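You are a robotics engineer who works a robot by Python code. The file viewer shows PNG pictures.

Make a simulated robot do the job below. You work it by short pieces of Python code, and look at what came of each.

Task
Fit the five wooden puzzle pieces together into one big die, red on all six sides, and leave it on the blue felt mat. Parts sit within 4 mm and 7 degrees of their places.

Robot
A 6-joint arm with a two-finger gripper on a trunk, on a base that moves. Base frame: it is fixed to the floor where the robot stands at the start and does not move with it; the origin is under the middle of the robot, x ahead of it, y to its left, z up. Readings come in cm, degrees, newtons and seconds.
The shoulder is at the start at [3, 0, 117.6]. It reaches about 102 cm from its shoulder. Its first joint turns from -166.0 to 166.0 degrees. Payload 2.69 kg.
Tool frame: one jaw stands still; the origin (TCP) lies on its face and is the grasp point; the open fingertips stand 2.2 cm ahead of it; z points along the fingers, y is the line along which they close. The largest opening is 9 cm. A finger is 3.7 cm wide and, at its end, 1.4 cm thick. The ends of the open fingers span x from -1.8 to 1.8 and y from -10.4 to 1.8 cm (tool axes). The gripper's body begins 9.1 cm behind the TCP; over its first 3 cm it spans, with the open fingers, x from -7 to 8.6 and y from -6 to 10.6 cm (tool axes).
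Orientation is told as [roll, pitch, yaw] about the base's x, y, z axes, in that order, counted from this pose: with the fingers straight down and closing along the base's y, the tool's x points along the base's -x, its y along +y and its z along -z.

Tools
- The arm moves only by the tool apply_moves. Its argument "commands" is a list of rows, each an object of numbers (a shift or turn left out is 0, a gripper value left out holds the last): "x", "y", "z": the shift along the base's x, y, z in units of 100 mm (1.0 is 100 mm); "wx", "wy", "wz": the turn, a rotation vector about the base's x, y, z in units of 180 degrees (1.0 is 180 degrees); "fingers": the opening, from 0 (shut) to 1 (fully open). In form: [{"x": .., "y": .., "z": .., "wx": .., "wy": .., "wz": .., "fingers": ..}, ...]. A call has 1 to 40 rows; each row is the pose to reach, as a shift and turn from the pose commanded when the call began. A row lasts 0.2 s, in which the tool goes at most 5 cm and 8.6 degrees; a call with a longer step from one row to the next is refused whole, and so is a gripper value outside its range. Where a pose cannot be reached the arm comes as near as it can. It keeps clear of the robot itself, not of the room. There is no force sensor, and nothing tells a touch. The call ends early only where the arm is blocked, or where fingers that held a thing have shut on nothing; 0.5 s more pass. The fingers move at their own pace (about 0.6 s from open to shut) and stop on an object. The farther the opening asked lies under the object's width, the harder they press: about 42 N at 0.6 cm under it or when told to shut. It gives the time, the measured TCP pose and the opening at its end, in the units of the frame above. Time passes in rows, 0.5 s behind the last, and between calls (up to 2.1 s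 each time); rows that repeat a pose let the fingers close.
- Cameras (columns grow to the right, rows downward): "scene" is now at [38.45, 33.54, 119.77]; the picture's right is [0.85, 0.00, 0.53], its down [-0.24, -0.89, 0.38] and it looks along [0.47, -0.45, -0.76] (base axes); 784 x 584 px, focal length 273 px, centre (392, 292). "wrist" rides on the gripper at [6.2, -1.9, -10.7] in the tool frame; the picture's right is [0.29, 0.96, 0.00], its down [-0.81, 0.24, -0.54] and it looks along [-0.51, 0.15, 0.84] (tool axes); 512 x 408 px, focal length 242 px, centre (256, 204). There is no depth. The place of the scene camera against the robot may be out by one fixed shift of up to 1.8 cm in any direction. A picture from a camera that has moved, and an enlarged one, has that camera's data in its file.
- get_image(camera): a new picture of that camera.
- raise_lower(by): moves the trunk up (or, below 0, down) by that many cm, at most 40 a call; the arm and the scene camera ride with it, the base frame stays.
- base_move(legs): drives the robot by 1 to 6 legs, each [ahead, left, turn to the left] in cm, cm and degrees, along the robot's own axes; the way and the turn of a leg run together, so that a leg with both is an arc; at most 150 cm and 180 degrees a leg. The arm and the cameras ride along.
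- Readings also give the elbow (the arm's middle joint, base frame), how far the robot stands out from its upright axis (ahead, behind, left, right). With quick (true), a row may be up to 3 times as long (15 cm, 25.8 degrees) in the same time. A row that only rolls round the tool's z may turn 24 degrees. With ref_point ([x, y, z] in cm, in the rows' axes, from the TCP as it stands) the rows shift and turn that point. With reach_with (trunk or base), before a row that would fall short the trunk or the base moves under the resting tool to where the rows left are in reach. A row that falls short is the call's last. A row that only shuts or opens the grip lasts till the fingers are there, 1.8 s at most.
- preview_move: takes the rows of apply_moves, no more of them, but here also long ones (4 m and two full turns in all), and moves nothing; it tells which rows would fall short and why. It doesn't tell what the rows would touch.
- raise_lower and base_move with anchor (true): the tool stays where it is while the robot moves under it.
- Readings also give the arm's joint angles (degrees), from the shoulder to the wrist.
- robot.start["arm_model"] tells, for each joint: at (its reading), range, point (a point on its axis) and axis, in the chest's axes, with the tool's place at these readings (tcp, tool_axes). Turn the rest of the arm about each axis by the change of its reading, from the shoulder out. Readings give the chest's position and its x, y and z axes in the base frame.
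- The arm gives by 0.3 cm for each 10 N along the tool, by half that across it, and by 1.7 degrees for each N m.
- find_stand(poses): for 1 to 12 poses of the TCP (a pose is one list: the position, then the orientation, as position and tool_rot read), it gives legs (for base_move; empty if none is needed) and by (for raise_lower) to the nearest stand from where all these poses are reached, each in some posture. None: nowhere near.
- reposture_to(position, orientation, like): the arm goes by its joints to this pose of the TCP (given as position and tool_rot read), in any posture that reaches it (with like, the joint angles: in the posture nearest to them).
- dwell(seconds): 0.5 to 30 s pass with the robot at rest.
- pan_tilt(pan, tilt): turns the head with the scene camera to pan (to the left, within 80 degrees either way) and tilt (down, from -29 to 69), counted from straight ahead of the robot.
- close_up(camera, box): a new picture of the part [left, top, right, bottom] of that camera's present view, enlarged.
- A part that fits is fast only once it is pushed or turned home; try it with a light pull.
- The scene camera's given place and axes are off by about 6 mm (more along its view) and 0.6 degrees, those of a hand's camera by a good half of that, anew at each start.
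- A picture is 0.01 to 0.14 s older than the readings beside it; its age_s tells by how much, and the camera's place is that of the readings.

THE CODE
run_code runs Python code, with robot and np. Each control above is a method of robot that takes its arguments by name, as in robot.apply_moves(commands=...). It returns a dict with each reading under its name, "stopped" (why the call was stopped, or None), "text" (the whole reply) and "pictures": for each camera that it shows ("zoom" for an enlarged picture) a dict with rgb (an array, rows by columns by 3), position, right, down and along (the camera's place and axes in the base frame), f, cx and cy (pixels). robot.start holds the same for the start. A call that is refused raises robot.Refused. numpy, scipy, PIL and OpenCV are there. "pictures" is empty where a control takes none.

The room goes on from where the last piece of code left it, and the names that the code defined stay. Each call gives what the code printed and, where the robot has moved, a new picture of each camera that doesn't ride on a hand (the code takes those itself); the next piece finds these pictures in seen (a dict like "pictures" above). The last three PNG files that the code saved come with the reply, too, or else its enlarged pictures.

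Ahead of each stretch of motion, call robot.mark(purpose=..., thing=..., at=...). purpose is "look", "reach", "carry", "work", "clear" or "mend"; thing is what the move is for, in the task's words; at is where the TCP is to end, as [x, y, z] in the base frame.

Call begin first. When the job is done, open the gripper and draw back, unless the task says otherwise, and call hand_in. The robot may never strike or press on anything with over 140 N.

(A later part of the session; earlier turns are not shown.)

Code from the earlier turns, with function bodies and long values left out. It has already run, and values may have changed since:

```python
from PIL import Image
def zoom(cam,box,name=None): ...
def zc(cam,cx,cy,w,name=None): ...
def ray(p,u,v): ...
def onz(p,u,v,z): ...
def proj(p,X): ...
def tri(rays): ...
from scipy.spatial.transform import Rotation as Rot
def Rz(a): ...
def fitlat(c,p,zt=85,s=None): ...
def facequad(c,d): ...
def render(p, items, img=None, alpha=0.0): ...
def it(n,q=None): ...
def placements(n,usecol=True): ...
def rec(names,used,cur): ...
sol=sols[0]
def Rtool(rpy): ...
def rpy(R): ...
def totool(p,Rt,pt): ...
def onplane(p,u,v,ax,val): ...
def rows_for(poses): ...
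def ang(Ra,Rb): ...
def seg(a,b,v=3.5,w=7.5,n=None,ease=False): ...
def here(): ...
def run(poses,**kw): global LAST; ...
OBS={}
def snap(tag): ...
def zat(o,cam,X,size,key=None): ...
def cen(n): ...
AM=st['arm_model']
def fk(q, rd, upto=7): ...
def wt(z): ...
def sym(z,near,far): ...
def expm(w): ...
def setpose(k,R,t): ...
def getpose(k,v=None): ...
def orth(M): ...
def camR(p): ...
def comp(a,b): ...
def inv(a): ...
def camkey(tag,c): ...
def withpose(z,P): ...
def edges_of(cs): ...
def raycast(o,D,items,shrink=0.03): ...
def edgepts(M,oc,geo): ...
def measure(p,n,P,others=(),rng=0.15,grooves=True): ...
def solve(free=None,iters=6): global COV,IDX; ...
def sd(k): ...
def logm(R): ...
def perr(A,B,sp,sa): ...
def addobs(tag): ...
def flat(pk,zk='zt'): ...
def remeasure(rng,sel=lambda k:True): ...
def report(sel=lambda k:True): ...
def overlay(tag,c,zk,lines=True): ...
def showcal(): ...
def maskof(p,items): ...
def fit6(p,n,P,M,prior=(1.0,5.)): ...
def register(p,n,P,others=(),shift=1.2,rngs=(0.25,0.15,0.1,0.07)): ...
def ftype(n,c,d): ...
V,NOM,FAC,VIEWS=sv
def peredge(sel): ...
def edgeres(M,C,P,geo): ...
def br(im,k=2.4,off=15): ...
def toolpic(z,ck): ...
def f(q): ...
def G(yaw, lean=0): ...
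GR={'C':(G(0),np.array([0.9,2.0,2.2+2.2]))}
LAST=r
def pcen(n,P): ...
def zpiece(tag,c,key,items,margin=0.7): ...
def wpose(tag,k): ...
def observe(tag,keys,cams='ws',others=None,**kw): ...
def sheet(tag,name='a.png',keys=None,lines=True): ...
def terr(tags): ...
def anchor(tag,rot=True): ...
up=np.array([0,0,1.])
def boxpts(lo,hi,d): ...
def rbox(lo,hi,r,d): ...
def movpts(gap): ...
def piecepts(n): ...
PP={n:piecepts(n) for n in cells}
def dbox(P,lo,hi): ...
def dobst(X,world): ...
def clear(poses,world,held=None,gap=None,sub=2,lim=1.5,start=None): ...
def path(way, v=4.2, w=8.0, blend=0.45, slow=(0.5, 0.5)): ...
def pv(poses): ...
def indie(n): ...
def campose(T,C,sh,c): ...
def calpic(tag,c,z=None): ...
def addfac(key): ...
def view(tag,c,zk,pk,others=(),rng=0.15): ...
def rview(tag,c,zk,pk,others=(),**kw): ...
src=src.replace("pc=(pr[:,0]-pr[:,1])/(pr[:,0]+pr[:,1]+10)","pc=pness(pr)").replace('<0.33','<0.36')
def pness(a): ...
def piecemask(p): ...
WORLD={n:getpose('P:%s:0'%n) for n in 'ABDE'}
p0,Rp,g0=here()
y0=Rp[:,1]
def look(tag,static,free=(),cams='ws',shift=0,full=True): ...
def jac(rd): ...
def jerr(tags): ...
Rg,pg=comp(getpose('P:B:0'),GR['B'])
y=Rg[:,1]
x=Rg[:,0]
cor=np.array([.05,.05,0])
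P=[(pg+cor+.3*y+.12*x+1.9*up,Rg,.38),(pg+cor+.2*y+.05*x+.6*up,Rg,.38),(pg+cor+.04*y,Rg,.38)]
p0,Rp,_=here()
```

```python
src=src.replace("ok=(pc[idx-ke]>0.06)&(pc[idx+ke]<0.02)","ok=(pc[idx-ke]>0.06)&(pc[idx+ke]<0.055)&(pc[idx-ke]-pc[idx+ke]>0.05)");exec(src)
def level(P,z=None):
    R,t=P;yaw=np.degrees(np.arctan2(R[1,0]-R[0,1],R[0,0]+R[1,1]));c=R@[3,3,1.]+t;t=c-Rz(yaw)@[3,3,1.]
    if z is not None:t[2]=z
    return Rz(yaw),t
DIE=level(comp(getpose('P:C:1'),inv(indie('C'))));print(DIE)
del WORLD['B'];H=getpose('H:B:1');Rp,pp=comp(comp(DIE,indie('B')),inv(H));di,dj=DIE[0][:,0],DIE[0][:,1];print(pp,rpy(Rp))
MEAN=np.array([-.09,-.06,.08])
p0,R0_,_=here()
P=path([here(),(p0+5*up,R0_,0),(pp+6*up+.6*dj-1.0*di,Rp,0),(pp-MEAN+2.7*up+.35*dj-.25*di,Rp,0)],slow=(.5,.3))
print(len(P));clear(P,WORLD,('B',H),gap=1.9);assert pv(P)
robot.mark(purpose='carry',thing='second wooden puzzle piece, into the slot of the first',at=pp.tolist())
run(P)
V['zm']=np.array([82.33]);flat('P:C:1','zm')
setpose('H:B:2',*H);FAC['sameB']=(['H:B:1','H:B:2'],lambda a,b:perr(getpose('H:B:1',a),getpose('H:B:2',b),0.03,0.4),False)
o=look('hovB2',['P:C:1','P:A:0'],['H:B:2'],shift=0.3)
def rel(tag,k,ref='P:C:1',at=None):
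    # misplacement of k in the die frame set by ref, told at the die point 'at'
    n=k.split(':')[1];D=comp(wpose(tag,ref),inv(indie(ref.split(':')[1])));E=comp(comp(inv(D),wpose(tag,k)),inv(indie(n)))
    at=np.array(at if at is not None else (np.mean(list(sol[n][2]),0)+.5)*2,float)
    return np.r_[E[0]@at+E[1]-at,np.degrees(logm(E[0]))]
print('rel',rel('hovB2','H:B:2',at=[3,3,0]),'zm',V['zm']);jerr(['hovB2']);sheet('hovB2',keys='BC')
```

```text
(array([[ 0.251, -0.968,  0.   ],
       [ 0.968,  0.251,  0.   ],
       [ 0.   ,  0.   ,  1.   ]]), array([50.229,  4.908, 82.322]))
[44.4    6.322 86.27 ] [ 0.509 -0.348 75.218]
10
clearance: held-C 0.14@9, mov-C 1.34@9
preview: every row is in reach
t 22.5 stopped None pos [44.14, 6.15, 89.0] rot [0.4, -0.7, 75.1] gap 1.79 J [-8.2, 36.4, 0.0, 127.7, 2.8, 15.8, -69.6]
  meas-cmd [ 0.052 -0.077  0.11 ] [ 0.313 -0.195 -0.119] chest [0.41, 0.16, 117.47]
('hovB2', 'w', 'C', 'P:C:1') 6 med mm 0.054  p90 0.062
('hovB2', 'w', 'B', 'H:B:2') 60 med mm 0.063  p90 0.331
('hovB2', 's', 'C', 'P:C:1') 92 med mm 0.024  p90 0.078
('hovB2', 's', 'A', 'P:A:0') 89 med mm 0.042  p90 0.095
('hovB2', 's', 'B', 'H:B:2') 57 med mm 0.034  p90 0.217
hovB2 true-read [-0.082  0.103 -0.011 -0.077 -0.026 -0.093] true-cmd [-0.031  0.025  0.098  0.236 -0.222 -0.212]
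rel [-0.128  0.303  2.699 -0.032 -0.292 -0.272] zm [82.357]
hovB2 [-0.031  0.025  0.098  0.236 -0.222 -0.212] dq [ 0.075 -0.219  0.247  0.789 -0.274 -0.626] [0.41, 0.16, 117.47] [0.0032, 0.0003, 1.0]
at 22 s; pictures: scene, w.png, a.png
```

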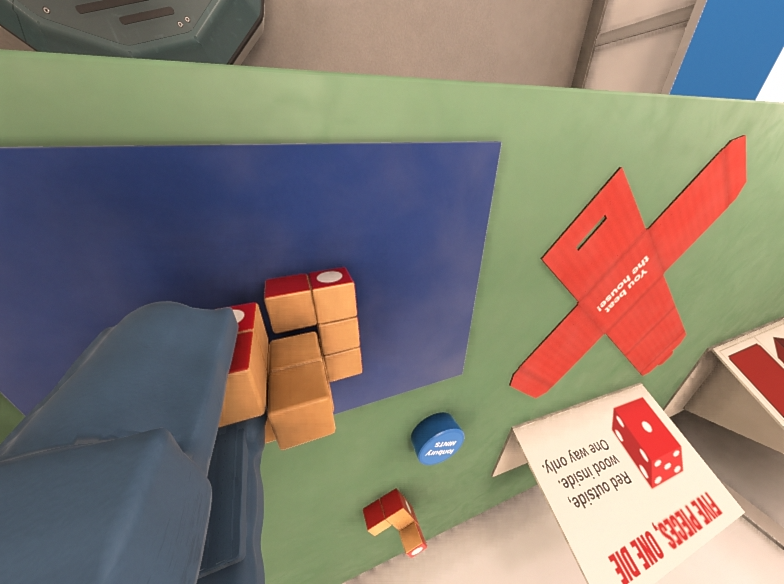

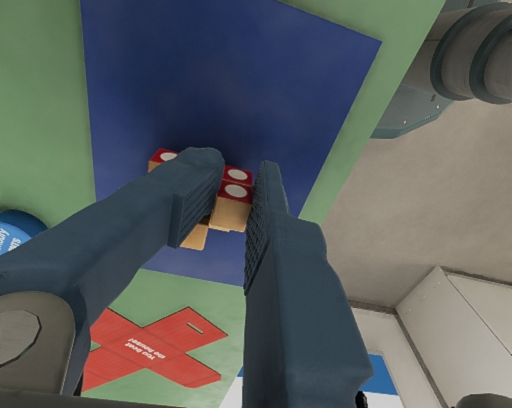

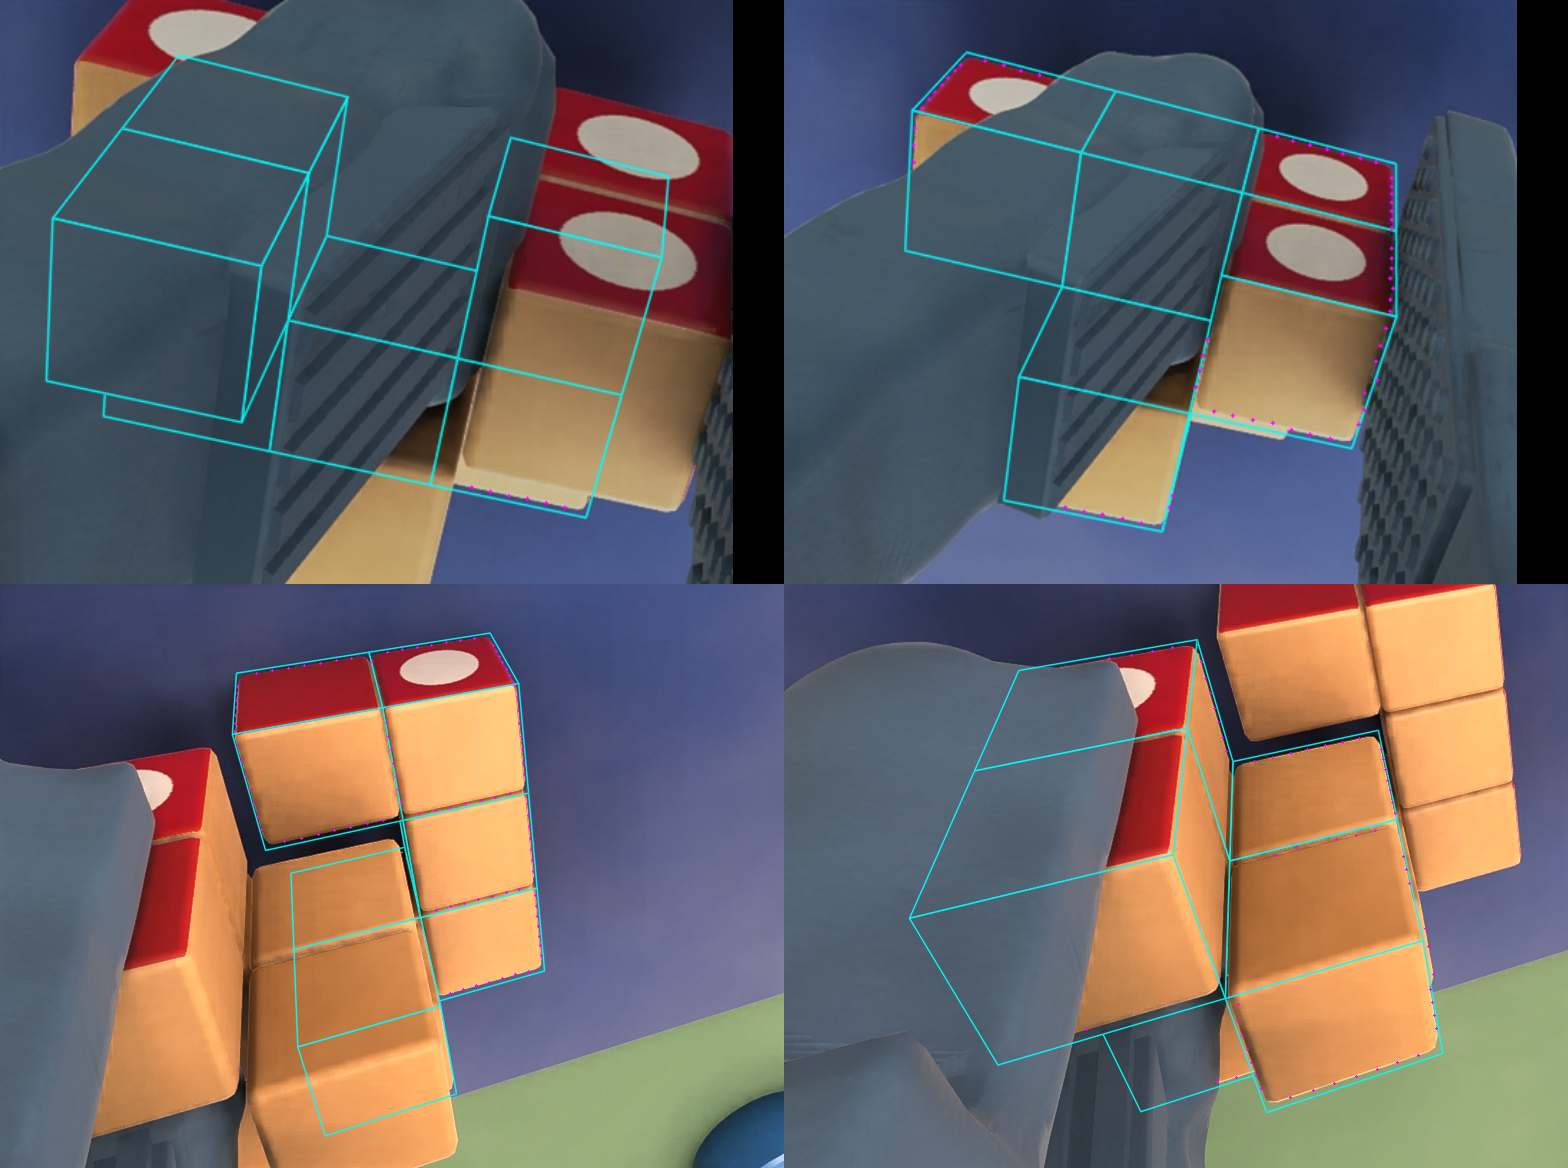

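```python
def aim(tag,k,tgt,at,ref='P:C:1',rot=1.0):
    # commanded tool pose that puts die point 'at' of piece k at offset tgt, squared up (rot: share of the turn error taken out)
    n=k.split(':')[1];D=comp(wpose(tag,ref),inv(indie(ref.split(':')[1])));e=rel(tag,k,ref,at)
    c=D[0]@(np.array(at)+e[:3])+D[1];dR=expm(-D[0]@np.radians(e[3:]*rot));p,R,_=OBS[tag]['cmd']
    return c+dR@(p-c)+D[0]@(np.array(tgt)-e[:3]),dR@R
def hold(new,old,sp=0.02,sa=0.2):
    setpose(new,*getpose(old));FAC['same'+new]=([old,new],lambda a,b:perr(getpose(old,a),getpose(new,b),sp,sa),False)
p,R=aim('hovB2','H:B:2',[-.10,0.01,2.2],[3,3,0])
run([(p,R,0)])
hold('H:B:3','H:B:2');hold('P:C:2','P:C:1',.02,.2)
o=look('B3',['P:A:0'],['P:C:2','H:B:3'],full=False)
print('rel',rel('B3','H:B:3','P:C:2',[3,3,0]),'C moved',perr(getpose('P:C:2'),getpose('P:C:1'),1,1));jerr(['hovB2','B3'])
Image.fromarray(zoom('scene',[190,255,420,455])['rgb']).save('a.png')
```

```text
t 23.0 stopped None pos [44.43, 6.16, 88.55] rot [0.5, 0.0, 75.1] gap 1.79 J [-8.3, 37.3, 0.0, 127.0, 1.1, 15.9, -67.8]
  meas-cmd [ 0.034 -0.022  0.142] [-0.064 -0.024 -0.39 ] chest [0.39, 0.18, 117.47]
('B3', 'w', 'C', 'P:C:2') 9 med mm 0.053  p90 0.105
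('B3', 'w', 'B', 'H:B:3') 60 med mm 0.072  p90 0.288
('B3', 's', 'A', 'P:A:0') 88 med mm 0.039  p90 0.106
('B3', 's', 'C', 'P:C:2') 105 med mm 0.021  p90 0.070
('B3', 's', 'B', 'H:B:3') 57 med mm 0.027  p90 0.194
B3 true-read [-0.086  0.014  0.019  0.083 -0.1   -0.089] true-cmd [-0.053 -0.007  0.161  0.019 -0.124 -0.479]
rel [-0.162  0.02   2.239 -0.053  0.103 -0.357] C moved [ 0.007 -0.005  0.007 -0.065  0.094  0.127]
hovB2 [-0.031  0.025  0.098  0.236 -0.222 -0.212] dq [ 0.075 -0.219  0.247  0.789 -0.274 -0.626] [0.41, 0.16, 117.47] [0.0032, 0.0003, 1.0]
B3 [-0.053 -0.007  0.161  0.019 -0.124 -0.479] dq [ 0.001 -0.294  0.217  0.015 -0.051  0.463] [0.39, 0.18, 117.47] [0.0031, 0.0004, 1.0]
at 23 s; pictures: scene, w.png, a.png
```

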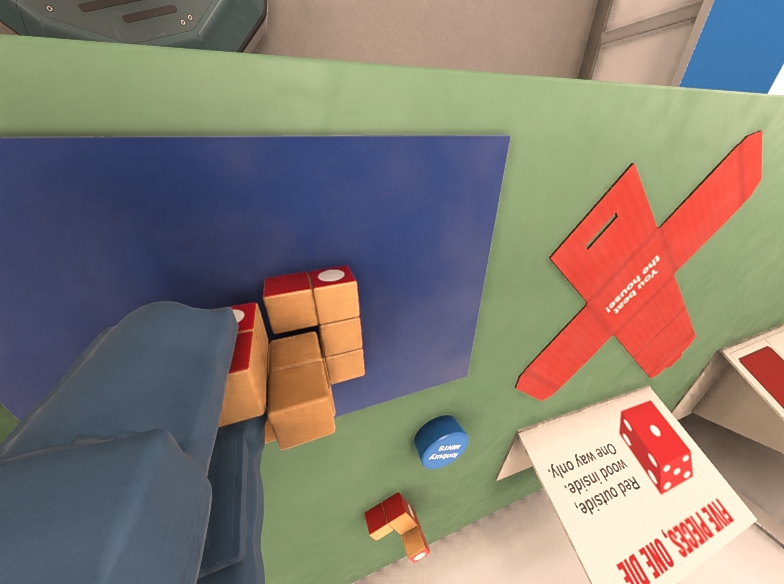

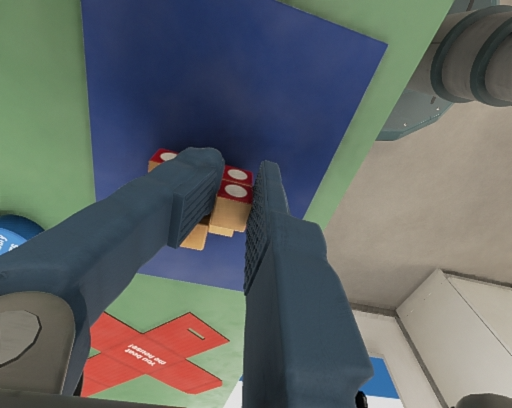

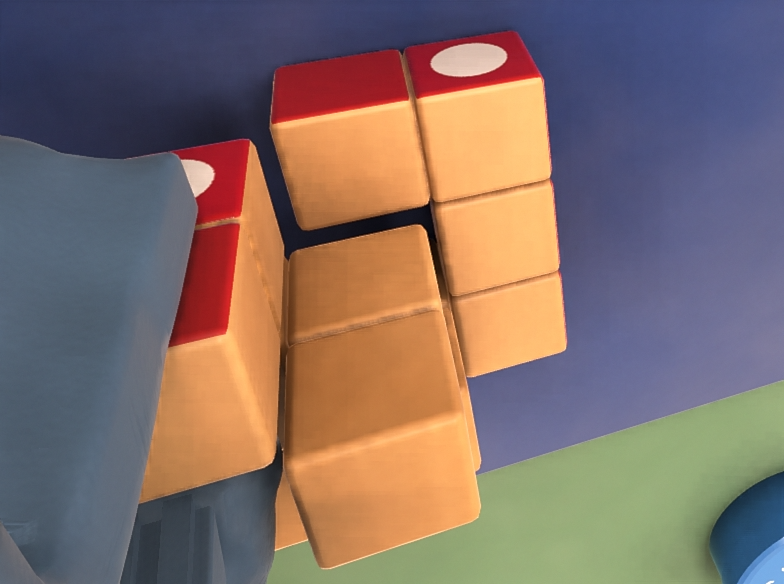

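```python
p,R=aim('B3','H:B:3',[-.14,-0.005,1.62],[3,3,0],'P:C:2',rot=0)
run([(p,R,0)])
hold('H:B:4','H:B:3',.1,1.5);hold('P:C:3','P:C:2',.1,1.)
o=look('B4',['P:A:0'],['P:C:3','H:B:4'],full=False)
print('rel',rel('B4','H:B:4','P:C:3',[3,3,0]),'C moved',perr(getpose('P:C:3'),getpose('P:C:2'),1,1),'slip',perr(getpose('H:B:4'),getpose('H:B:3'),1,1));jerr(['B3','B4'])
Image.fromarray(zoom('scene',[190,255,420,455])['rgb']).save('a.png')
```

```text
t 23.7 stopped None pos [44.47, 5.99, 87.84] rot [0.5, -0.1, 75.1] gap 1.79 J [-8.2, 38.2, 0.0, 126.9, 1.2, 15.1, -67.9]
  meas-cmd [ 0.045 -0.206  0.051] [ 0.033 -0.05  -0.39 ] chest [0.38, 0.17, 117.47]
('B4', 'w', 'C', 'P:C:3') 11 med mm 0.046  p90 0.129
('B4', 'w', 'B', 'H:B:4') 58 med mm 0.056  p90 0.299
('B4', 's', 'A', 'P:A:0') 86 med mm 0.035  p90 0.115
('B4', 's', 'C', 'P:C:3') 105 med mm 0.017  p90 0.222
('B4', 's', 'B', 'H:B:4') 50 med mm 0.017  p90 0.238
B4 true-read [-0.092  0.123  0.073  0.02  -0.042 -0.018] true-cmd [-0.047 -0.083  0.124  0.052 -0.091 -0.407]
rel [-0.187  0.003  1.579 -0.22   0.067 -0.356] C moved [ 0.024 -0.026  0.002 -0.009  0.065  0.049] slip [ 0.001 -0.005  0.004  0.146  0.013  0.021]
B3 [-0.053 -0.007  0.161  0.019 -0.124 -0.479] dq [ 0.001 -0.294  0.217  0.015 -0.051  0.463] [0.39, 0.18, 117.47] [0.0031, 0.0004, 1.0]
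B4 [-0.047 -0.083  0.124  0.052 -0.091 -0.407] dq [ 0.127 -0.236  0.202  0.16  -0.066  0.125] [0.38, 0.17, 117.47] [0.003, 0.0003, 1.0]
at 24 s; pictures: scene, w.png, a.png
```

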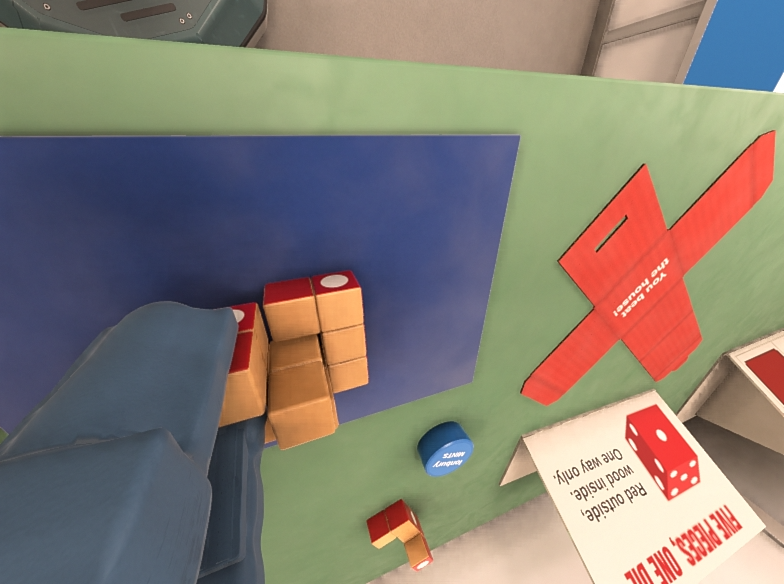

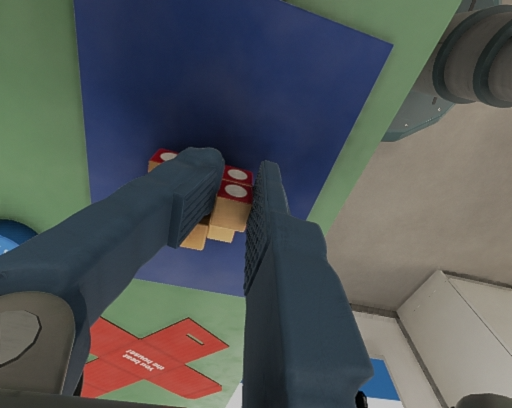

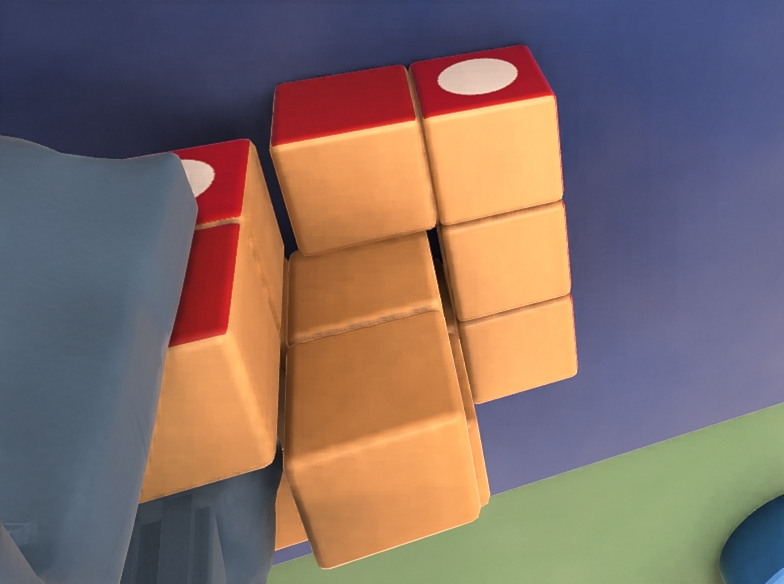

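```python
P=[aim('B4','H:B:4',t,[3,3,0],'P:C:3',rot=0)+(0,) for t in([-.15,0,.9],[-.12,0,.3],[-.05,0,.08],[.07,0,.03])]
run(P)
hold('H:B:5','H:B:4',.05,.7);hold('P:C:4','P:C:3',.2,2.)
o=look('B5',['P:A:0'],['P:C:4','H:B:5'],full=False)
print('rel',rel('B5','H:B:5','P:C:4',[3,3,0]),'C moved',perr(getpose('P:C:4'),getpose('P:C:3'),1,1),'slip',perr(getpose('H:B:5'),getpose('H:B:4'),1,1));jerr(['B4','B5'])
```

```text
t 24.7 stopped None pos [44.49, 6.53, 86.25] rot [0.4, 0.0, 75.1] gap 1.79 J [-8.6, 40.6, 0.0, 126.2, 1.2, 13.4, -67.6]
  meas-cmd [0.003 0.088 0.011] [-0.09  -0.121 -0.39 ] chest [0.39, 0.18, 117.47]
('B5', 'w', 'C', 'P:C:4') 21 med mm 0.038  p90 0.085
('B5', 'w', 'B', 'H:B:5') 53 med mm 0.075  p90 0.248
('B5', 's', 'A', 'P:A:0') 83 med mm 0.037  p90 0.122
('B5', 's', 'C', 'P:C:4') 113 med mm 0.032  p90 0.380
('B5', 's', 'B', 'H:B:5') 37 med mm 0.049  p90 0.290
B5 true-read [-0.009 -0.101  0.083  0.059 -0.038 -0.08 ] true-cmd [-0.006 -0.013  0.093 -0.031 -0.159 -0.47 ]
rel [ 0.034 -0.005  0.022 -0.082  0.327  0.273] C moved [ 0.02   0.06  -0.019  0.049  0.028 -0.629] slip [ 0.013  0.007 -0.027 -0.264  0.157 -0.061]
B4 [-0.047 -0.083  0.124  0.052 -0.091 -0.407] dq [ 0.127 -0.236  0.202  0.16  -0.066  0.125] [0.38, 0.17, 117.47] [0.003, 0.0003, 1.0]
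B5 [-0.006 -0.013  0.093 -0.031 -0.159 -0.47 ] dq [-0.012 -0.174  0.153 -0.211 -0.135  0.687] [0.39, 0.18, 117.47] [0.003, 0.0004, 1.0]
at 25 s; pictures: scene, w.png
```

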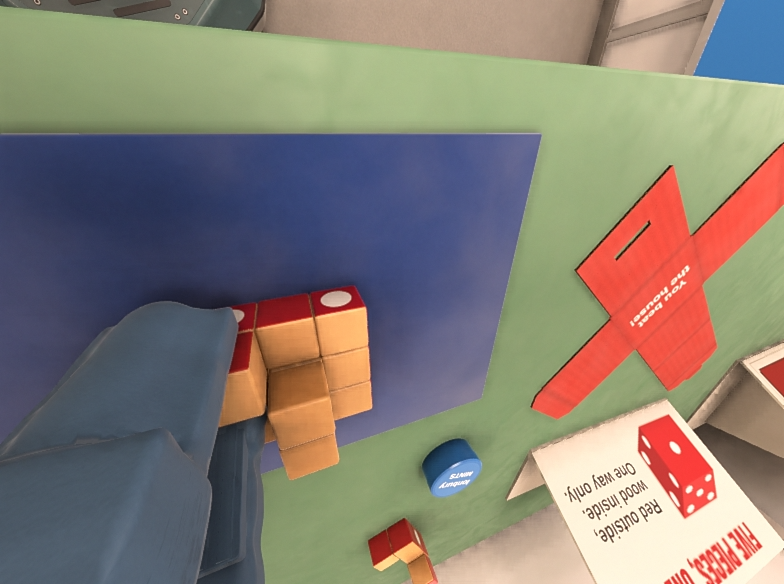

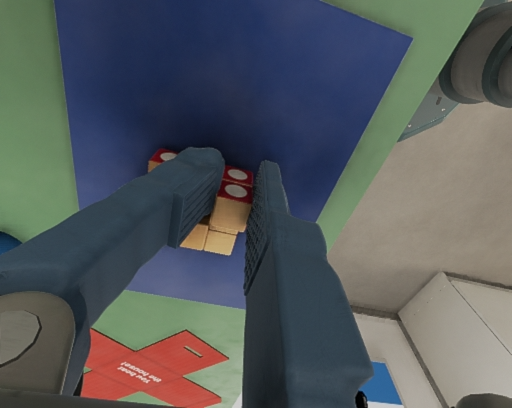

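```python
TA=np.array(AM['tool_axes']).T
def ik(p,R,q):
    q=np.array(q,float);rd=dict(LAST)
    for _ in range(40):
        Rc,t=fk(q,rd);e=perr((R,p),(Rc@TA,Rc@np.array(AM['tcp'])+t),1,1)
        if abs(e).max()<1e-3:break
        rd['joint angles']=q;dq=np.linalg.solve(jac(rd),e);q[[0,1,3,4,5,6]]+=dq*min(1,10/abs(dq).max())
    return q
def jpath(P,q=None,show=True):
    q=np.array(LAST['joint angles'] if q is None else q);Q=[q]
    for p,R,_ in P:q=ik(p,R,q);Q.append(q)
    Q=np.array(Q)
    if show:print('J end',Q[-1].round(0),'max step',abs(np.diff(Q,axis=0)).max(0).round(0),'min|J5|',abs(Q[:,5]).min().round(0),'max|J6|',abs(Q[:,6]).max().round(0))
    return Q[-1]
def Rx(a):return Rot.from_euler('x',a,degrees=True).as_matrix()
DIE=level(comp(getpose('P:C:4'),inv(indie('C'))));print(DIE[1])
WORLD={n:getpose('P:%s:0'%n) for n in 'ADE'};WORLD.update({n:comp(DIE,indie(n)) for n in 'BC'})
GR['D1']=(G(90,-45),np.array([0,3.3,4.56]));GR['D2']=(G(90,-135),np.array([0,3.2,-0.5]))
Rg,pg=comp(getpose('P:D:0'),GR['D1']);y=Rg[:,1];z=Rg[:,2]
p0,Rp,_=here();x0,y0=Rp[:,0],Rp[:,1]
hovD=(pg+.4*y+2.6*up-.6*z,Rg,.38)
P1=[(p0,Rp,.33),(p0,Rp,.33)]+path([(p0,Rp,.33),(p0+.3*y0+.4*x0+.4*up,Rp,.33),(p0+.4*y0+2*x0+5*up,Rp,.38),(pg+.4*y+5*up-2*z,Rg,.38),hovD],slow=(.2,.4))
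print(len(P1));clear(P1[2:],WORLD);pv(P1);q=jpath(P1)
DMID=(Rz(14)@Rx(90),np.array([62,-8.5,82.]))
W2={k:v for k,v in WORLD.items() if k!='D'}
Rs,ps=comp(DMID,GR['D1']);print(ps,rpy(Rs))
P2=path([(pg,Rg,0),(pg+2*up,Rg,0),(ps+2*up,Rs,0),(ps,Rs,0)]);clear(P2,W2,('D',inv(GR['D1'])),gap=1.9);q=jpath(P2,q)
R2,p2=comp(DMID,GR['D2']);print(p2,rpy(R2));y=R2[:,1]
P3=path([(ps,Rs,.58),(ps+.4*y+.6*up,Rs,.58),(p2+.4*y+.6*up,R2,.58),(p2+.05*y,R2,.58)]);clear(P3,dict(W2,D=DMID));q=jpath(P3,q)
R3,p3=comp(comp(DIE,indie('D')),GR['D2']);print(p3,rpy(R3))
P4=path([(p2,R2,0),(p2+3*up,R2,0),(p3+5*up,R3,0),(p3,R3,0)]);clear(P4,W2,('D',inv(GR['D2'])),gap=3.9);q=jpath(P4,q)
```

```text
[50.272  4.934 82.348]
13
clearance: fix-B 0.14@1, mov-C 0.54@0, mov-B 0.54@0, fix-C 0.95@0, fix-D 0.97@10
preview: every row is in reach
J end [ -0.  63.   0.  77. -58.  56. -51.] max step [ 2.  5.  0.  7. 13.  6.  9.] min|J5| 13.0 max|J6| 68.0
[ 63.103 -12.925  85.3  ] [  0. -45. 104.]
clearance: held-table 0.01@12, fix-table 0.60@12, mov-table 0.98@12, body-table 3.66@12
J end [  25.   74.    0.   58.   34.   81. -144.] max step [ 2.  4.  0.  4. 12.  7. 12.] min|J5| 44.0 max|J6| 144.0
[61.879 -8.015 85.2  ] [  0.  45. 104.]
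clearance: fix-D 0.05@12, fix-table 0.50@12, mov-D 0.72@5, mov-table 0.95@12, head-mat 2.11@12, head-table 2.28@12
J end [ -9.  59.   0.  98. -73.  47. -32.] max step [ 3.  5.  0.  7. 17.  9. 18.] min|J5| 30.0 max|J6| 145.0
[49.5    5.141 88.848] [  0.    -45.    165.018]
clearance: held-B 0.01@15, held-C 0.01@15, mov-C 0.26@15, mov-B 1.04@15
J end [  -1.   61.    0.   83.   11.   80. -171.] max step [ 1.  4.  0.  2. 10.  6. 15.] min|J5| 37.0 max|J6| 171.0
at 25 s; pictures: scene
```

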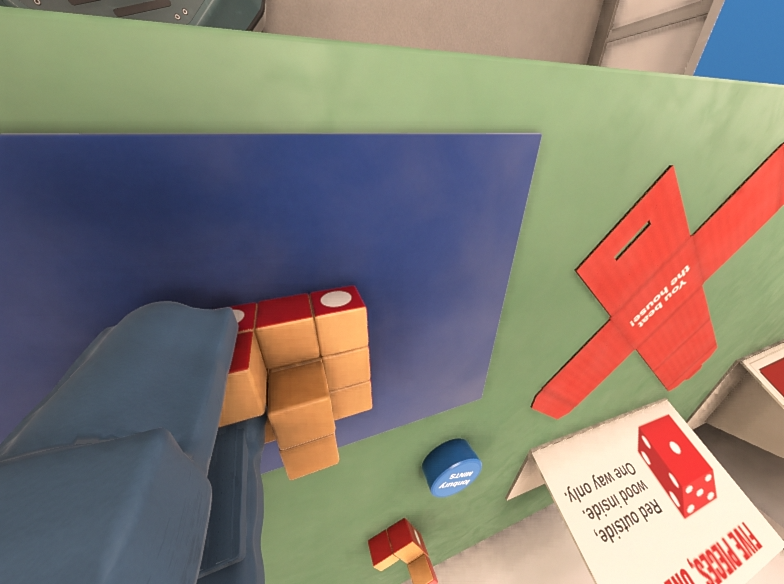

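```python
c=DIE[0]@[3,3,0]+DIE[1];di,dj=DIE[0][:,0],DIE[0][:,1];p0,Rp,_=here()
def turned(P,a,d): return Rz(a)@P[0],c+Rz(a)@(P[1]-c)+d
R3,p3=comp(comp(turned(DIE,-8,.5*di),indie('D')),GR['D2']);print(ik(p3,R3,q))
P=[turned((Rp,p0),a,d*di+h*up)[::-1]+(0,) for a,d,h in((-3,.15,.04),(-7,.35,.04),(-8,.55,0))]
robot.mark(purpose='work',thing='the two joined puzzle pieces: push together and turn to a reachable heading',at=P[-1][0].tolist())
run(P)
hold('H:B:6','H:B:5',.05,.7);setpose('P:C:5',*turned(getpose('P:C:4'),-8,.55*di));flat('P:C:5','zm')
o=look('B6',['P:A:0'],['P:C:5','H:B:6'],full=False)
print('rel',rel('B6','H:B:6','P:C:5',[3,3,0]));jerr(['B5','B6'])
```

```text
[   1.074   59.884    0.      85.789   15.643   77.552 -167.55 ]
t 26.2 stopped None pos [44.39, 7.44, 86.33] rot [0.6, -0.2, 67.6] gap 1.79 J [-9.9, 40.6, 0.0, 126.1, 2.1, 13.5, -59.7]
  meas-cmd [ 0.026 -0.065  0.091] [0.156 0.001 0.11 ] chest [0.38, 0.18, 117.47]
('B6', 'w', 'C', 'P:C:5') 21 med mm 0.064  p90 0.102
('B6', 'w', 'B', 'H:B:6') 52 med mm 0.048  p90 0.252
('B6', 's', 'A', 'P:A:0') 77 med mm 0.022  p90 0.117
('B6', 's', 'C', 'P:C:5') 110 med mm 0.033  p90 0.395
('B6', 's', 'B', 'H:B:6') 40 med mm 0.047  p90 0.281
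B6 true-read [-0.109  0.039  0.002 -0.039 -0.031  0.006] true-cmd [-0.083 -0.025  0.093  0.117 -0.03   0.116]
rel [-0.001  0.022  0.021  0.213  0.406  0.272]
B5 [-0.006 -0.013  0.093 -0.031 -0.159 -0.47 ] dq [-0.012 -0.174  0.153 -0.211 -0.135  0.687] [0.39, 0.18, 117.47] [0.003, 0.0004, 1.0]
B6 [-0.083 -0.025  0.093  0.117 -0.03   0.116] dq [ 0.077 -0.189  0.21   0.477 -0.065 -0.658] [0.38, 0.18, 117.47] [0.003, 0.0005, 1.0]
at 26 s; pictures: scene, w.png
```

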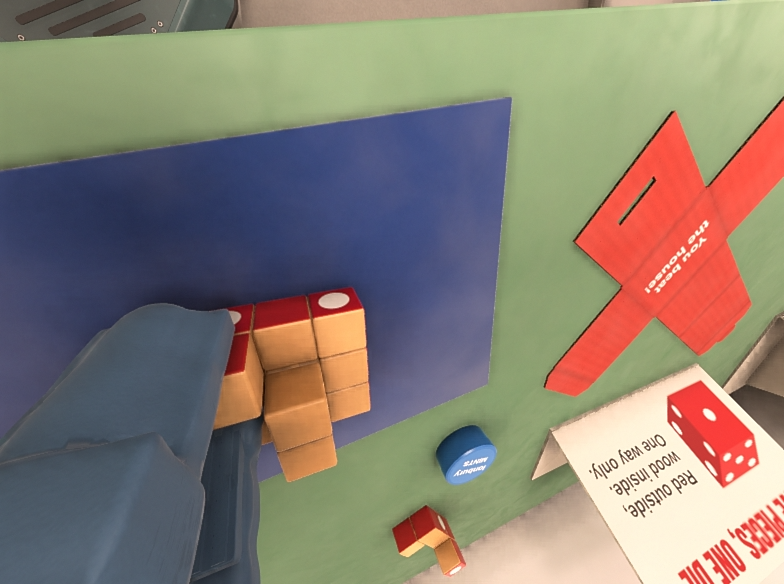

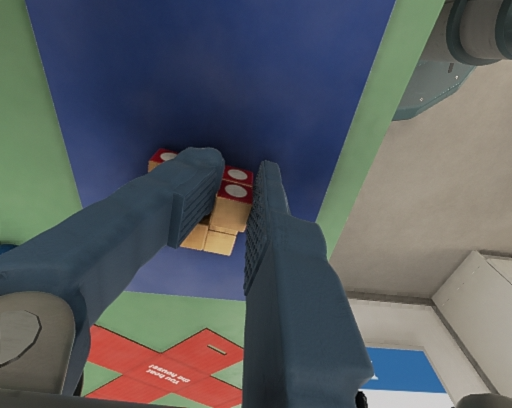

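```python
DIE=level(comp(getpose('P:C:5'),inv(indie('C'))));WORLD.update({n:comp(DIE,indie(n)) for n in 'BC'})
Rg,pg=comp(getpose('P:D:0'),GR['D1']);y=Rg[:,1];z=Rg[:,2]
p0,Rp,_=here();x0,y0=Rp[:,0],Rp[:,1]
robot.mark(purpose='clear',thing='second wooden puzzle piece',at=(p0+.3*y0+.4*x0+.4*up).tolist())
run([(p0,Rp,.33)])
hovD=(pg+.4*y+2.6*up-.6*z,Rg,.38)
P1=path([here(),(p0+.3*y0+.4*x0+.4*up,Rp,.33),(p0+.4*y0+2*x0+5*up,Rp,.38),(pg+.4*y+5*up-2*z,Rg,.38),hovD],slow=(.2,.4))
clear(P1,WORLD);assert pv(P1)
robot.mark(purpose='reach',thing='third wooden puzzle piece (twisted one)',at=pg.tolist())
run(P1)
o=look('hovD',['P:D:0'],shift=0.5);showcal();print(V['shift'],sd('shift'));jerr(['hovD'])
print('grasp',perr(comp(inv(getpose('P:D:0')),getpose('T:hovD')),GR['D1'],1,1))
```

```text
t 26.8 stopped None pos [44.37, 7.4, 86.3] rot [0.6, -0.2, 67.1] gap 2.91 J [-9.9, 40.7, 0.0, 126.1, 2.1, 13.5, -59.2]
  meas-cmd [ 0.006 -0.105  0.061] [ 0.156 -0.    -0.39 ] chest [0.38, 0.18, 117.47]
clearance: fix-B 0.05@1, mov-B 0.55@0, mov-C 0.55@0, fix-C 0.89@0, fix-D 0.97@11
preview: every row is in reach
t 29.8 stopped None pos [68.93, -16.61, 89.76] rot [-0.1, 44.5, 91.8] gap 3.4 J [0.0, 62.1, 0.0, 77.8, -58.1, 55.8, -50.6]
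  meas-cmd [ 0.033 -0.169  0.164] [ 0.497 -0.055 -0.35 ] chest [0.52, 0.01, 117.63]
('hovD', 'w', 'D', 'P:D:0') 67 med mm 0.042  p90 0.136
('hovD', 's', 'D', 'P:D:0') 63 med mm 0.037  p90 0.087
hovD true-read [-0.04  -0.044 -0.024 -0.148 -0.093  0.124] true-cmd [-0.007 -0.212  0.14   0.35  -0.148 -0.225]
geo [ 1.999  0.005  0.15   0.007  0.068 -0.005  0.001] [0.001 0.001 0.003 0.001 0.003 0.002 0.002] zt [81.953] [0.043]
cam:w [  6.401  -1.802 -10.5  ] [ 0.259  0.066  0.163 -0.356 -0.043  0.354] [0.025 0.025 0.041]
cam:s-32_27 [-5.685  7.24  -7.449] [ 0.315  1.165 -0.714 -0.204  0.024  0.055] [0.027 0.026 0.043]
cam:s22_30 [ 3.722  6.629 -6.612] [-0.411  1.203 -0.599 -0.115  0.035  0.191] [0.04  0.045 0.051]
cam:s-20_30 [-3.686  6.631 -6.586] [ 0.113  1.183 -0.727 -0.248  0.028  0.079] [0.026 0.025 0.042]
[ 0.989  0.01  -0.066] [0.004 0.003 0.008]
hovD [-0.007 -0.212  0.14   0.35  -0.148 -0.225] dq [ 0.277 -0.24   0.066  0.309 -0.242 -0.219] [0.52, 0.01, 117.63] [0.0041, -0.0001, 1.0]
grasp [-0.418  0.199  3.228  0.344 -0.161 -0.225]
at 30 s; pictures: scene, w.png
```

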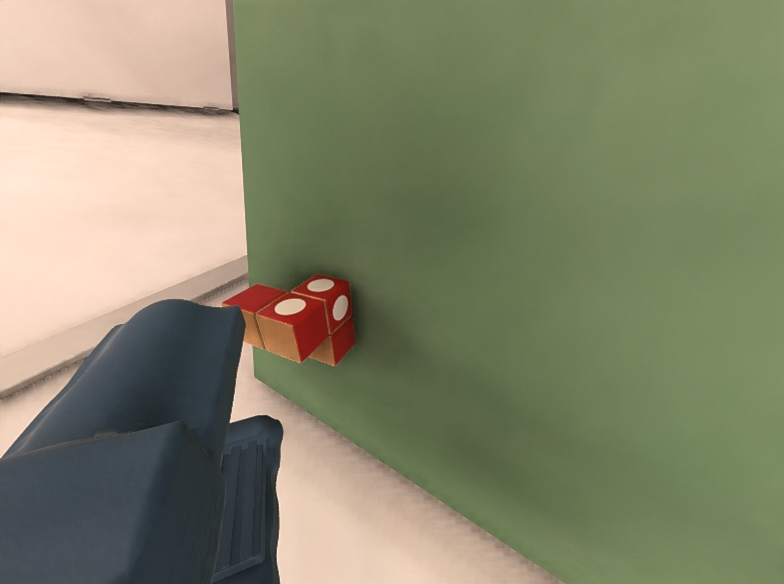

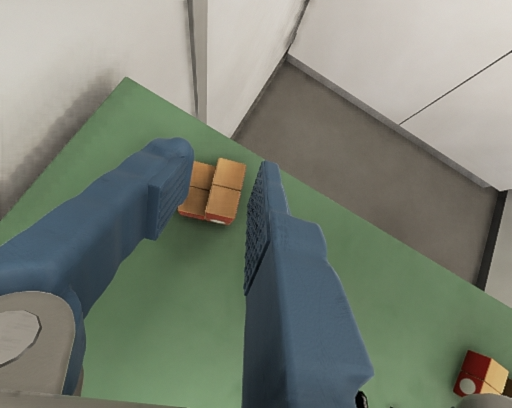

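```python
def off(tag): return getpose('T:'+tag)[1]-OBS[tag]['cmd'][0]
Rg,pg=comp(getpose('P:D:0'),GR['D1']);y=Rg[:,1];pc=pg-off('hovD')+0.05*up
run([(pc+.3*y+1.7*up,Rg,.38),(pc+.2*y+.5*up,Rg,.38),(pc+.04*y,Rg,.38),(pc+.04*y,Rg,0)])
setpose('H:D:1',*inv(GR['D1']))
o=look('gripD',[],['H:D:1'],full=False)
print('grasp',perr(inv(getpose('H:D:1')),GR['D1'],1,1),'moved',perr(wpose('gripD','H:D:1'),getpose('P:D:0'),1,1))
sheet('gripD',keys='D')
```

```text
t 32.2 stopped None pos [69.39, -16.7, 86.53] rot [0.0, 44.6, 92.1] gap 1.82 J [0.0, 66.2, 0.0, 74.7, -58.7, 55.3, -49.7]
  meas-cmd [ 0.107 -0.075  0.112] [ 0.395  0.014 -0.119] chest [0.53, 0.01, 117.62]
('gripD', 'w', 'D', 'H:D:1') 42 med mm 0.046  p90 0.334
('gripD', 's', 'D', 'H:D:1') 39 med mm 0.038  p90 0.100
gripD true-read [-0.016  0.036 -0.013 -0.067  0.04  -0.067] true-cmd [ 0.091 -0.039  0.099  0.328  0.054 -0.186]
grasp [ 0.033  0.051 -0.04   0.116 -0.023 -0.012] moved [ 0.011  0.136  0.037  0.211  0.073 -0.174]
at 32 s; pictures: scene, w.png, a.png
```

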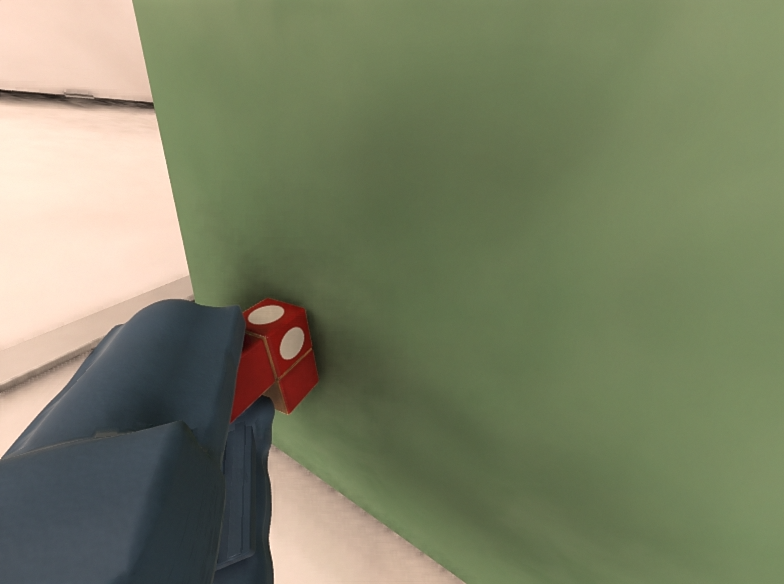

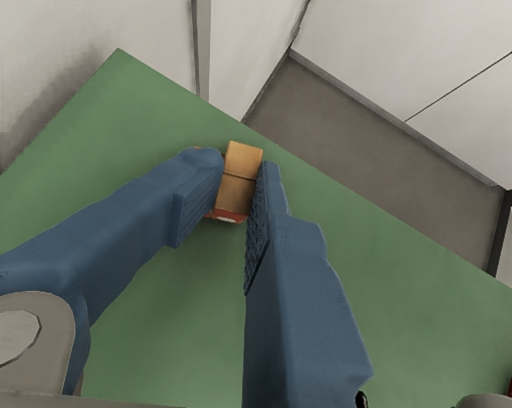

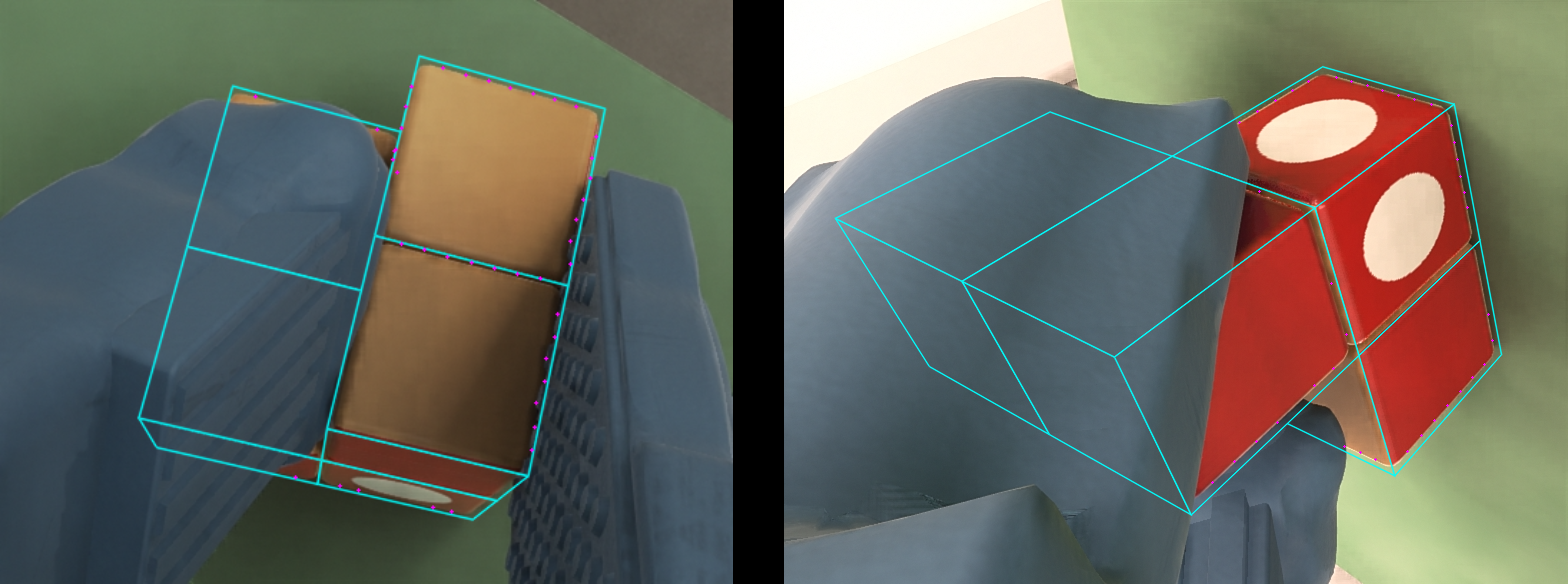

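```python
WORLD.pop('D');H=getpose('H:D:1');ZT=V['zt'][0]
DMID=(Rz(12)@Rx(90),np.array([62,-8.5,ZT]))
Rs,ps=comp(DMID,inv(H));p0,Rp,_=here()
P2=path([here(),(p0+2*up,Rp,0),(ps+2*up,Rs,0),(ps+.4*up,Rs,0)],slow=(.4,.25));clear(P2,WORLD,('D',H),gap=1.9);assert pv(P2)
robot.mark(purpose='carry',thing='third wooden puzzle piece: first quarter turn, onto its side',at=ps.tolist())
run(P2)
hold('H:D:2','H:D:1',.1,1.5)
o=look('D2',['P:A:0'],['H:D:2'],full=False)
print('slip',perr(getpose('H:D:2'),H,1,1),'vs target',perr(wpose('D2','H:D:2'),DMID,1,1),LAST['stands out'])
```

```text
clearance: held-table 0.17@6, fix-table 1.00@13, mov-table 1.38@13
preview: every row is in reach
t 36.2 stopped None pos [62.97, -12.97, 85.78] rot [0.3, -45.6, 101.5] gap 1.82 J [25.0, 72.6, 0.0, 61.3, 35.4, 79.6, -144.1]
  meas-cmd [-0.002 -0.055  0.076] [ 0.433  0.293 -0.263] chest [0.52, -0.16, 117.53]
('D2', 'w', 'A', 'P:A:0') 87 med mm 0.098  p90 0.355
('D2', 'w', 'D', 'H:D:2') 35 med mm 0.135  p90 0.341
('D2', 's', 'A', 'P:A:0') 102 med mm 0.105  p90 0.215
('D2', 's', 'D', 'H:D:2') 51 med mm 0.038  p90 0.084
D2 true-read [-0.025 -0.07  -0.032 -0.073  0.058 -0.037] true-cmd [-0.027 -0.126  0.044  0.36   0.35  -0.3  ]
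slip [ 0.029 -0.019 -0.006  0.199  0.358  0.316] vs target [-0.    -0.119  0.461 -0.009  0.36  -0.663] [72.5, 27.0, 27.0, 36.2]
at 36 s; pictures: scene, w.png
```

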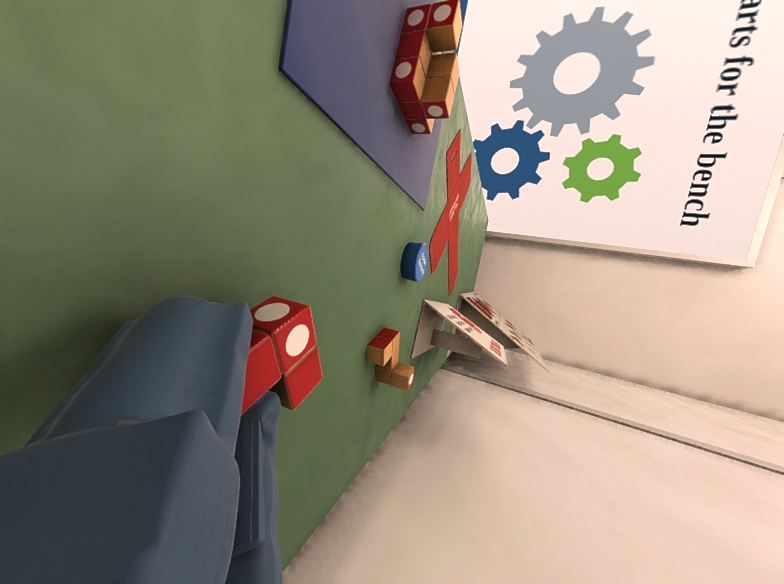

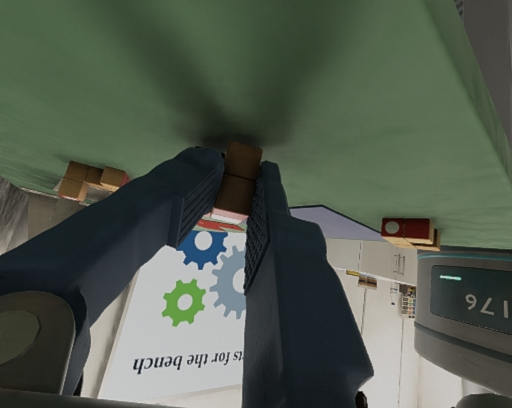

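```python
hold('P:C:6','P:C:5',.2,2);flat('P:C:6','zm');setpose('P:B:6',*wpose('B6','H:B:6'));flat('P:B:6','zm')
observe('D2',['P:C:6','P:B:6'],'ws',shift=0);solve(['P:C:6','P:B:6']);remeasure(.1,lambda k:k[0]=='D2');solve()
report(lambda k:k[0]=='D2');print('B in C',rel('D2','P:B:6','P:C:6'),'C moved',perr(getpose('P:C:6'),getpose('P:C:5'),1,1),V['zt'],V['zm'])
def lowest(tag,k):
    R,t=wpose(tag,k);return (PP[k.split(':')[1]]@R.T+t)[:,2].min()-.01
dz=lowest('D2','H:D:2')-V['zt'][0];print('dz',dz,'slip',perr(getpose('H:D:2'),getpose('H:D:1'),1,1))
p0,Rp,_=here()
run([(p0-dz*up,Rp,0),(p0-dz*up,Rp,.6)])
setpose('P:D:1',*wpose('D2','H:D:2'));V['P:D:1'][2]-=dz;flat('P:D:1')
o=look('relD',['P:A:0','P:C:6','P:B:6'],['P:D:1'],full=False)
print('vs target',perr(getpose('P:D:1'),DMID,1,1))
GR['D2']=(G(90,-137),np.array([0,3.2,-0.5]))
R2,p2=comp(getpose('P:D:1'),GR['D2']);y=R2[:,1];p0,Rp,_=here()
P3=path([here(),(p0+.45*y+.3*up,Rp,.6),((p0+p2)/2+.45*y+1.2*up,expm(Rot.from_matrix(R2@Rp.T).as_rotvec()/2)@Rp,.6),(p2+.35*y+.2*up,R2,.6)],slow=(.12,.4));clear(P3,dict(WORLD,D=getpose('P:D:1')));assert pv(P3)
if abs(perr(getpose('P:D:1'),DMID,1,1)[:3]).max()<.4:
    robot.mark(purpose='reach',thing='third wooden puzzle piece: new grip for its second quarter turn',at=p2.tolist())
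    run(P3)
    hold('P:D:2','P:D:1',.1,1);flat('P:D:2')
    o=look('hovD2',['P:E:0'],['P:D:2'],full=False)
    print('grasp',perr(comp(inv(getpose('P:D:2')),getpose('T:hovD2')),GR['D2'],1,1),'moved',perr(getpose('P:D:2'),getpose('P:D:1'),1,1))
```

```text
('D2', 'w', 'A', 'P:A:0') 85 med mm 0.048  p90 0.381
('D2', 'w', 'D', 'H:D:2') 34 med mm 0.116  p90 0.375
('D2', 's', 'A', 'P:A:0') 98 med mm 0.073  p90 0.187
('D2', 's', 'D', 'H:D:2') 51 med mm 0.035  p90 0.075
('D2', 'w', 'C', 'P:C:6') none
('D2', 'w', 'B', 'P:B:6') none
('D2', 's', 'C', 'P:C:6') 52 med mm 0.054  p90 0.138
('D2', 's', 'B', 'P:B:6') 80 med mm 0.046  p90 0.176
B in C [-0.008 -0.037  0.002  0.012  0.01   0.086] C moved [ 0.058  0.007 -0.001  0.002 -0.001  0.702] [81.981] [82.31]
dz 0.4337518733960479 slip [ 0.012 -0.024  0.007  0.265  0.291  0.3  ]
t 37.1 stopped None pos [62.89, -13.13, 85.37] rot [0.4, -45.5, 101.6] gap 5.43 J [25.1, 73.2, 0.0, 60.8, 35.4, 79.6, -144.1]
  meas-cmd [-0.082 -0.215  0.1  ] [ 0.32   0.342 -0.092] chest [0.52, -0.16, 117.52]
('relD', 'w', 'A', 'P:A:0') none
('relD', 'w', 'C', 'P:C:6') none
('relD', 'w', 'B', 'P:B:6') none
('relD', 'w', 'D', 'P:D:1') 63 med mm 0.055  p90 0.329
('relD', 's', 'A', 'P:A:0') 91 med mm 0.059  p90 0.258
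('relD', 's', 'C', 'P:C:6') 49 med mm 0.054  p90 0.135
('relD', 's', 'B', 'P:B:6') 80 med mm 0.051  p90 0.175
('relD', 's', 'D', 'P:D:1') 55 med mm 0.059  p90 0.132
relD true-read [ 0.059  0.085 -0.056  0.083  0.019 -0.126] true-cmd [-0.023 -0.131  0.044  0.404  0.361 -0.218]
vs target [ 0.015 -0.144  0.025 -0.     0.011  0.071]
clearance: fix-D 0.27@0, fix-table 0.69@13, mov-D 0.87@7, mov-table 1.14@13, head-mat 2.00@13, head-table 2.17@13, body-table 3.94@0
preview: every row is in reach
t 41.0 stopped None pos [61.49, -8.48, 85.54] rot [-0.3, 46.7, 102.0] gap 5.43 J [-8.9, 59.3, 0.0, 97.6, -72.6, 49.7, -30.5]
  meas-cmd [-0.079 -0.251  0.162] [ 0.337 -0.149  0.147] chest [0.53, 0.17, 117.51]
('hovD2', 'w', 'E', 'P:E:0') 94 med mm 0.036  p90 0.080
('hovD2', 'w', 'D', 'P:D:2') 80 med mm 0.057  p90 0.196
('hovD2', 's', 'D', 'P:D:2') 28 med mm 0.069  p90 0.128
hovD2 true-read [ 0.083  0.111 -0.064 -0.106  0.064 -0.167] true-cmd [ 0.004 -0.14   0.098  0.231 -0.086 -0.019]
grasp [-0.368  0.301  0.184  0.21   0.319  0.118] moved [-0.017  0.041 -0.003  0.001 -0.013 -0.338]
at 41 s; pictures: scene, w.png
```

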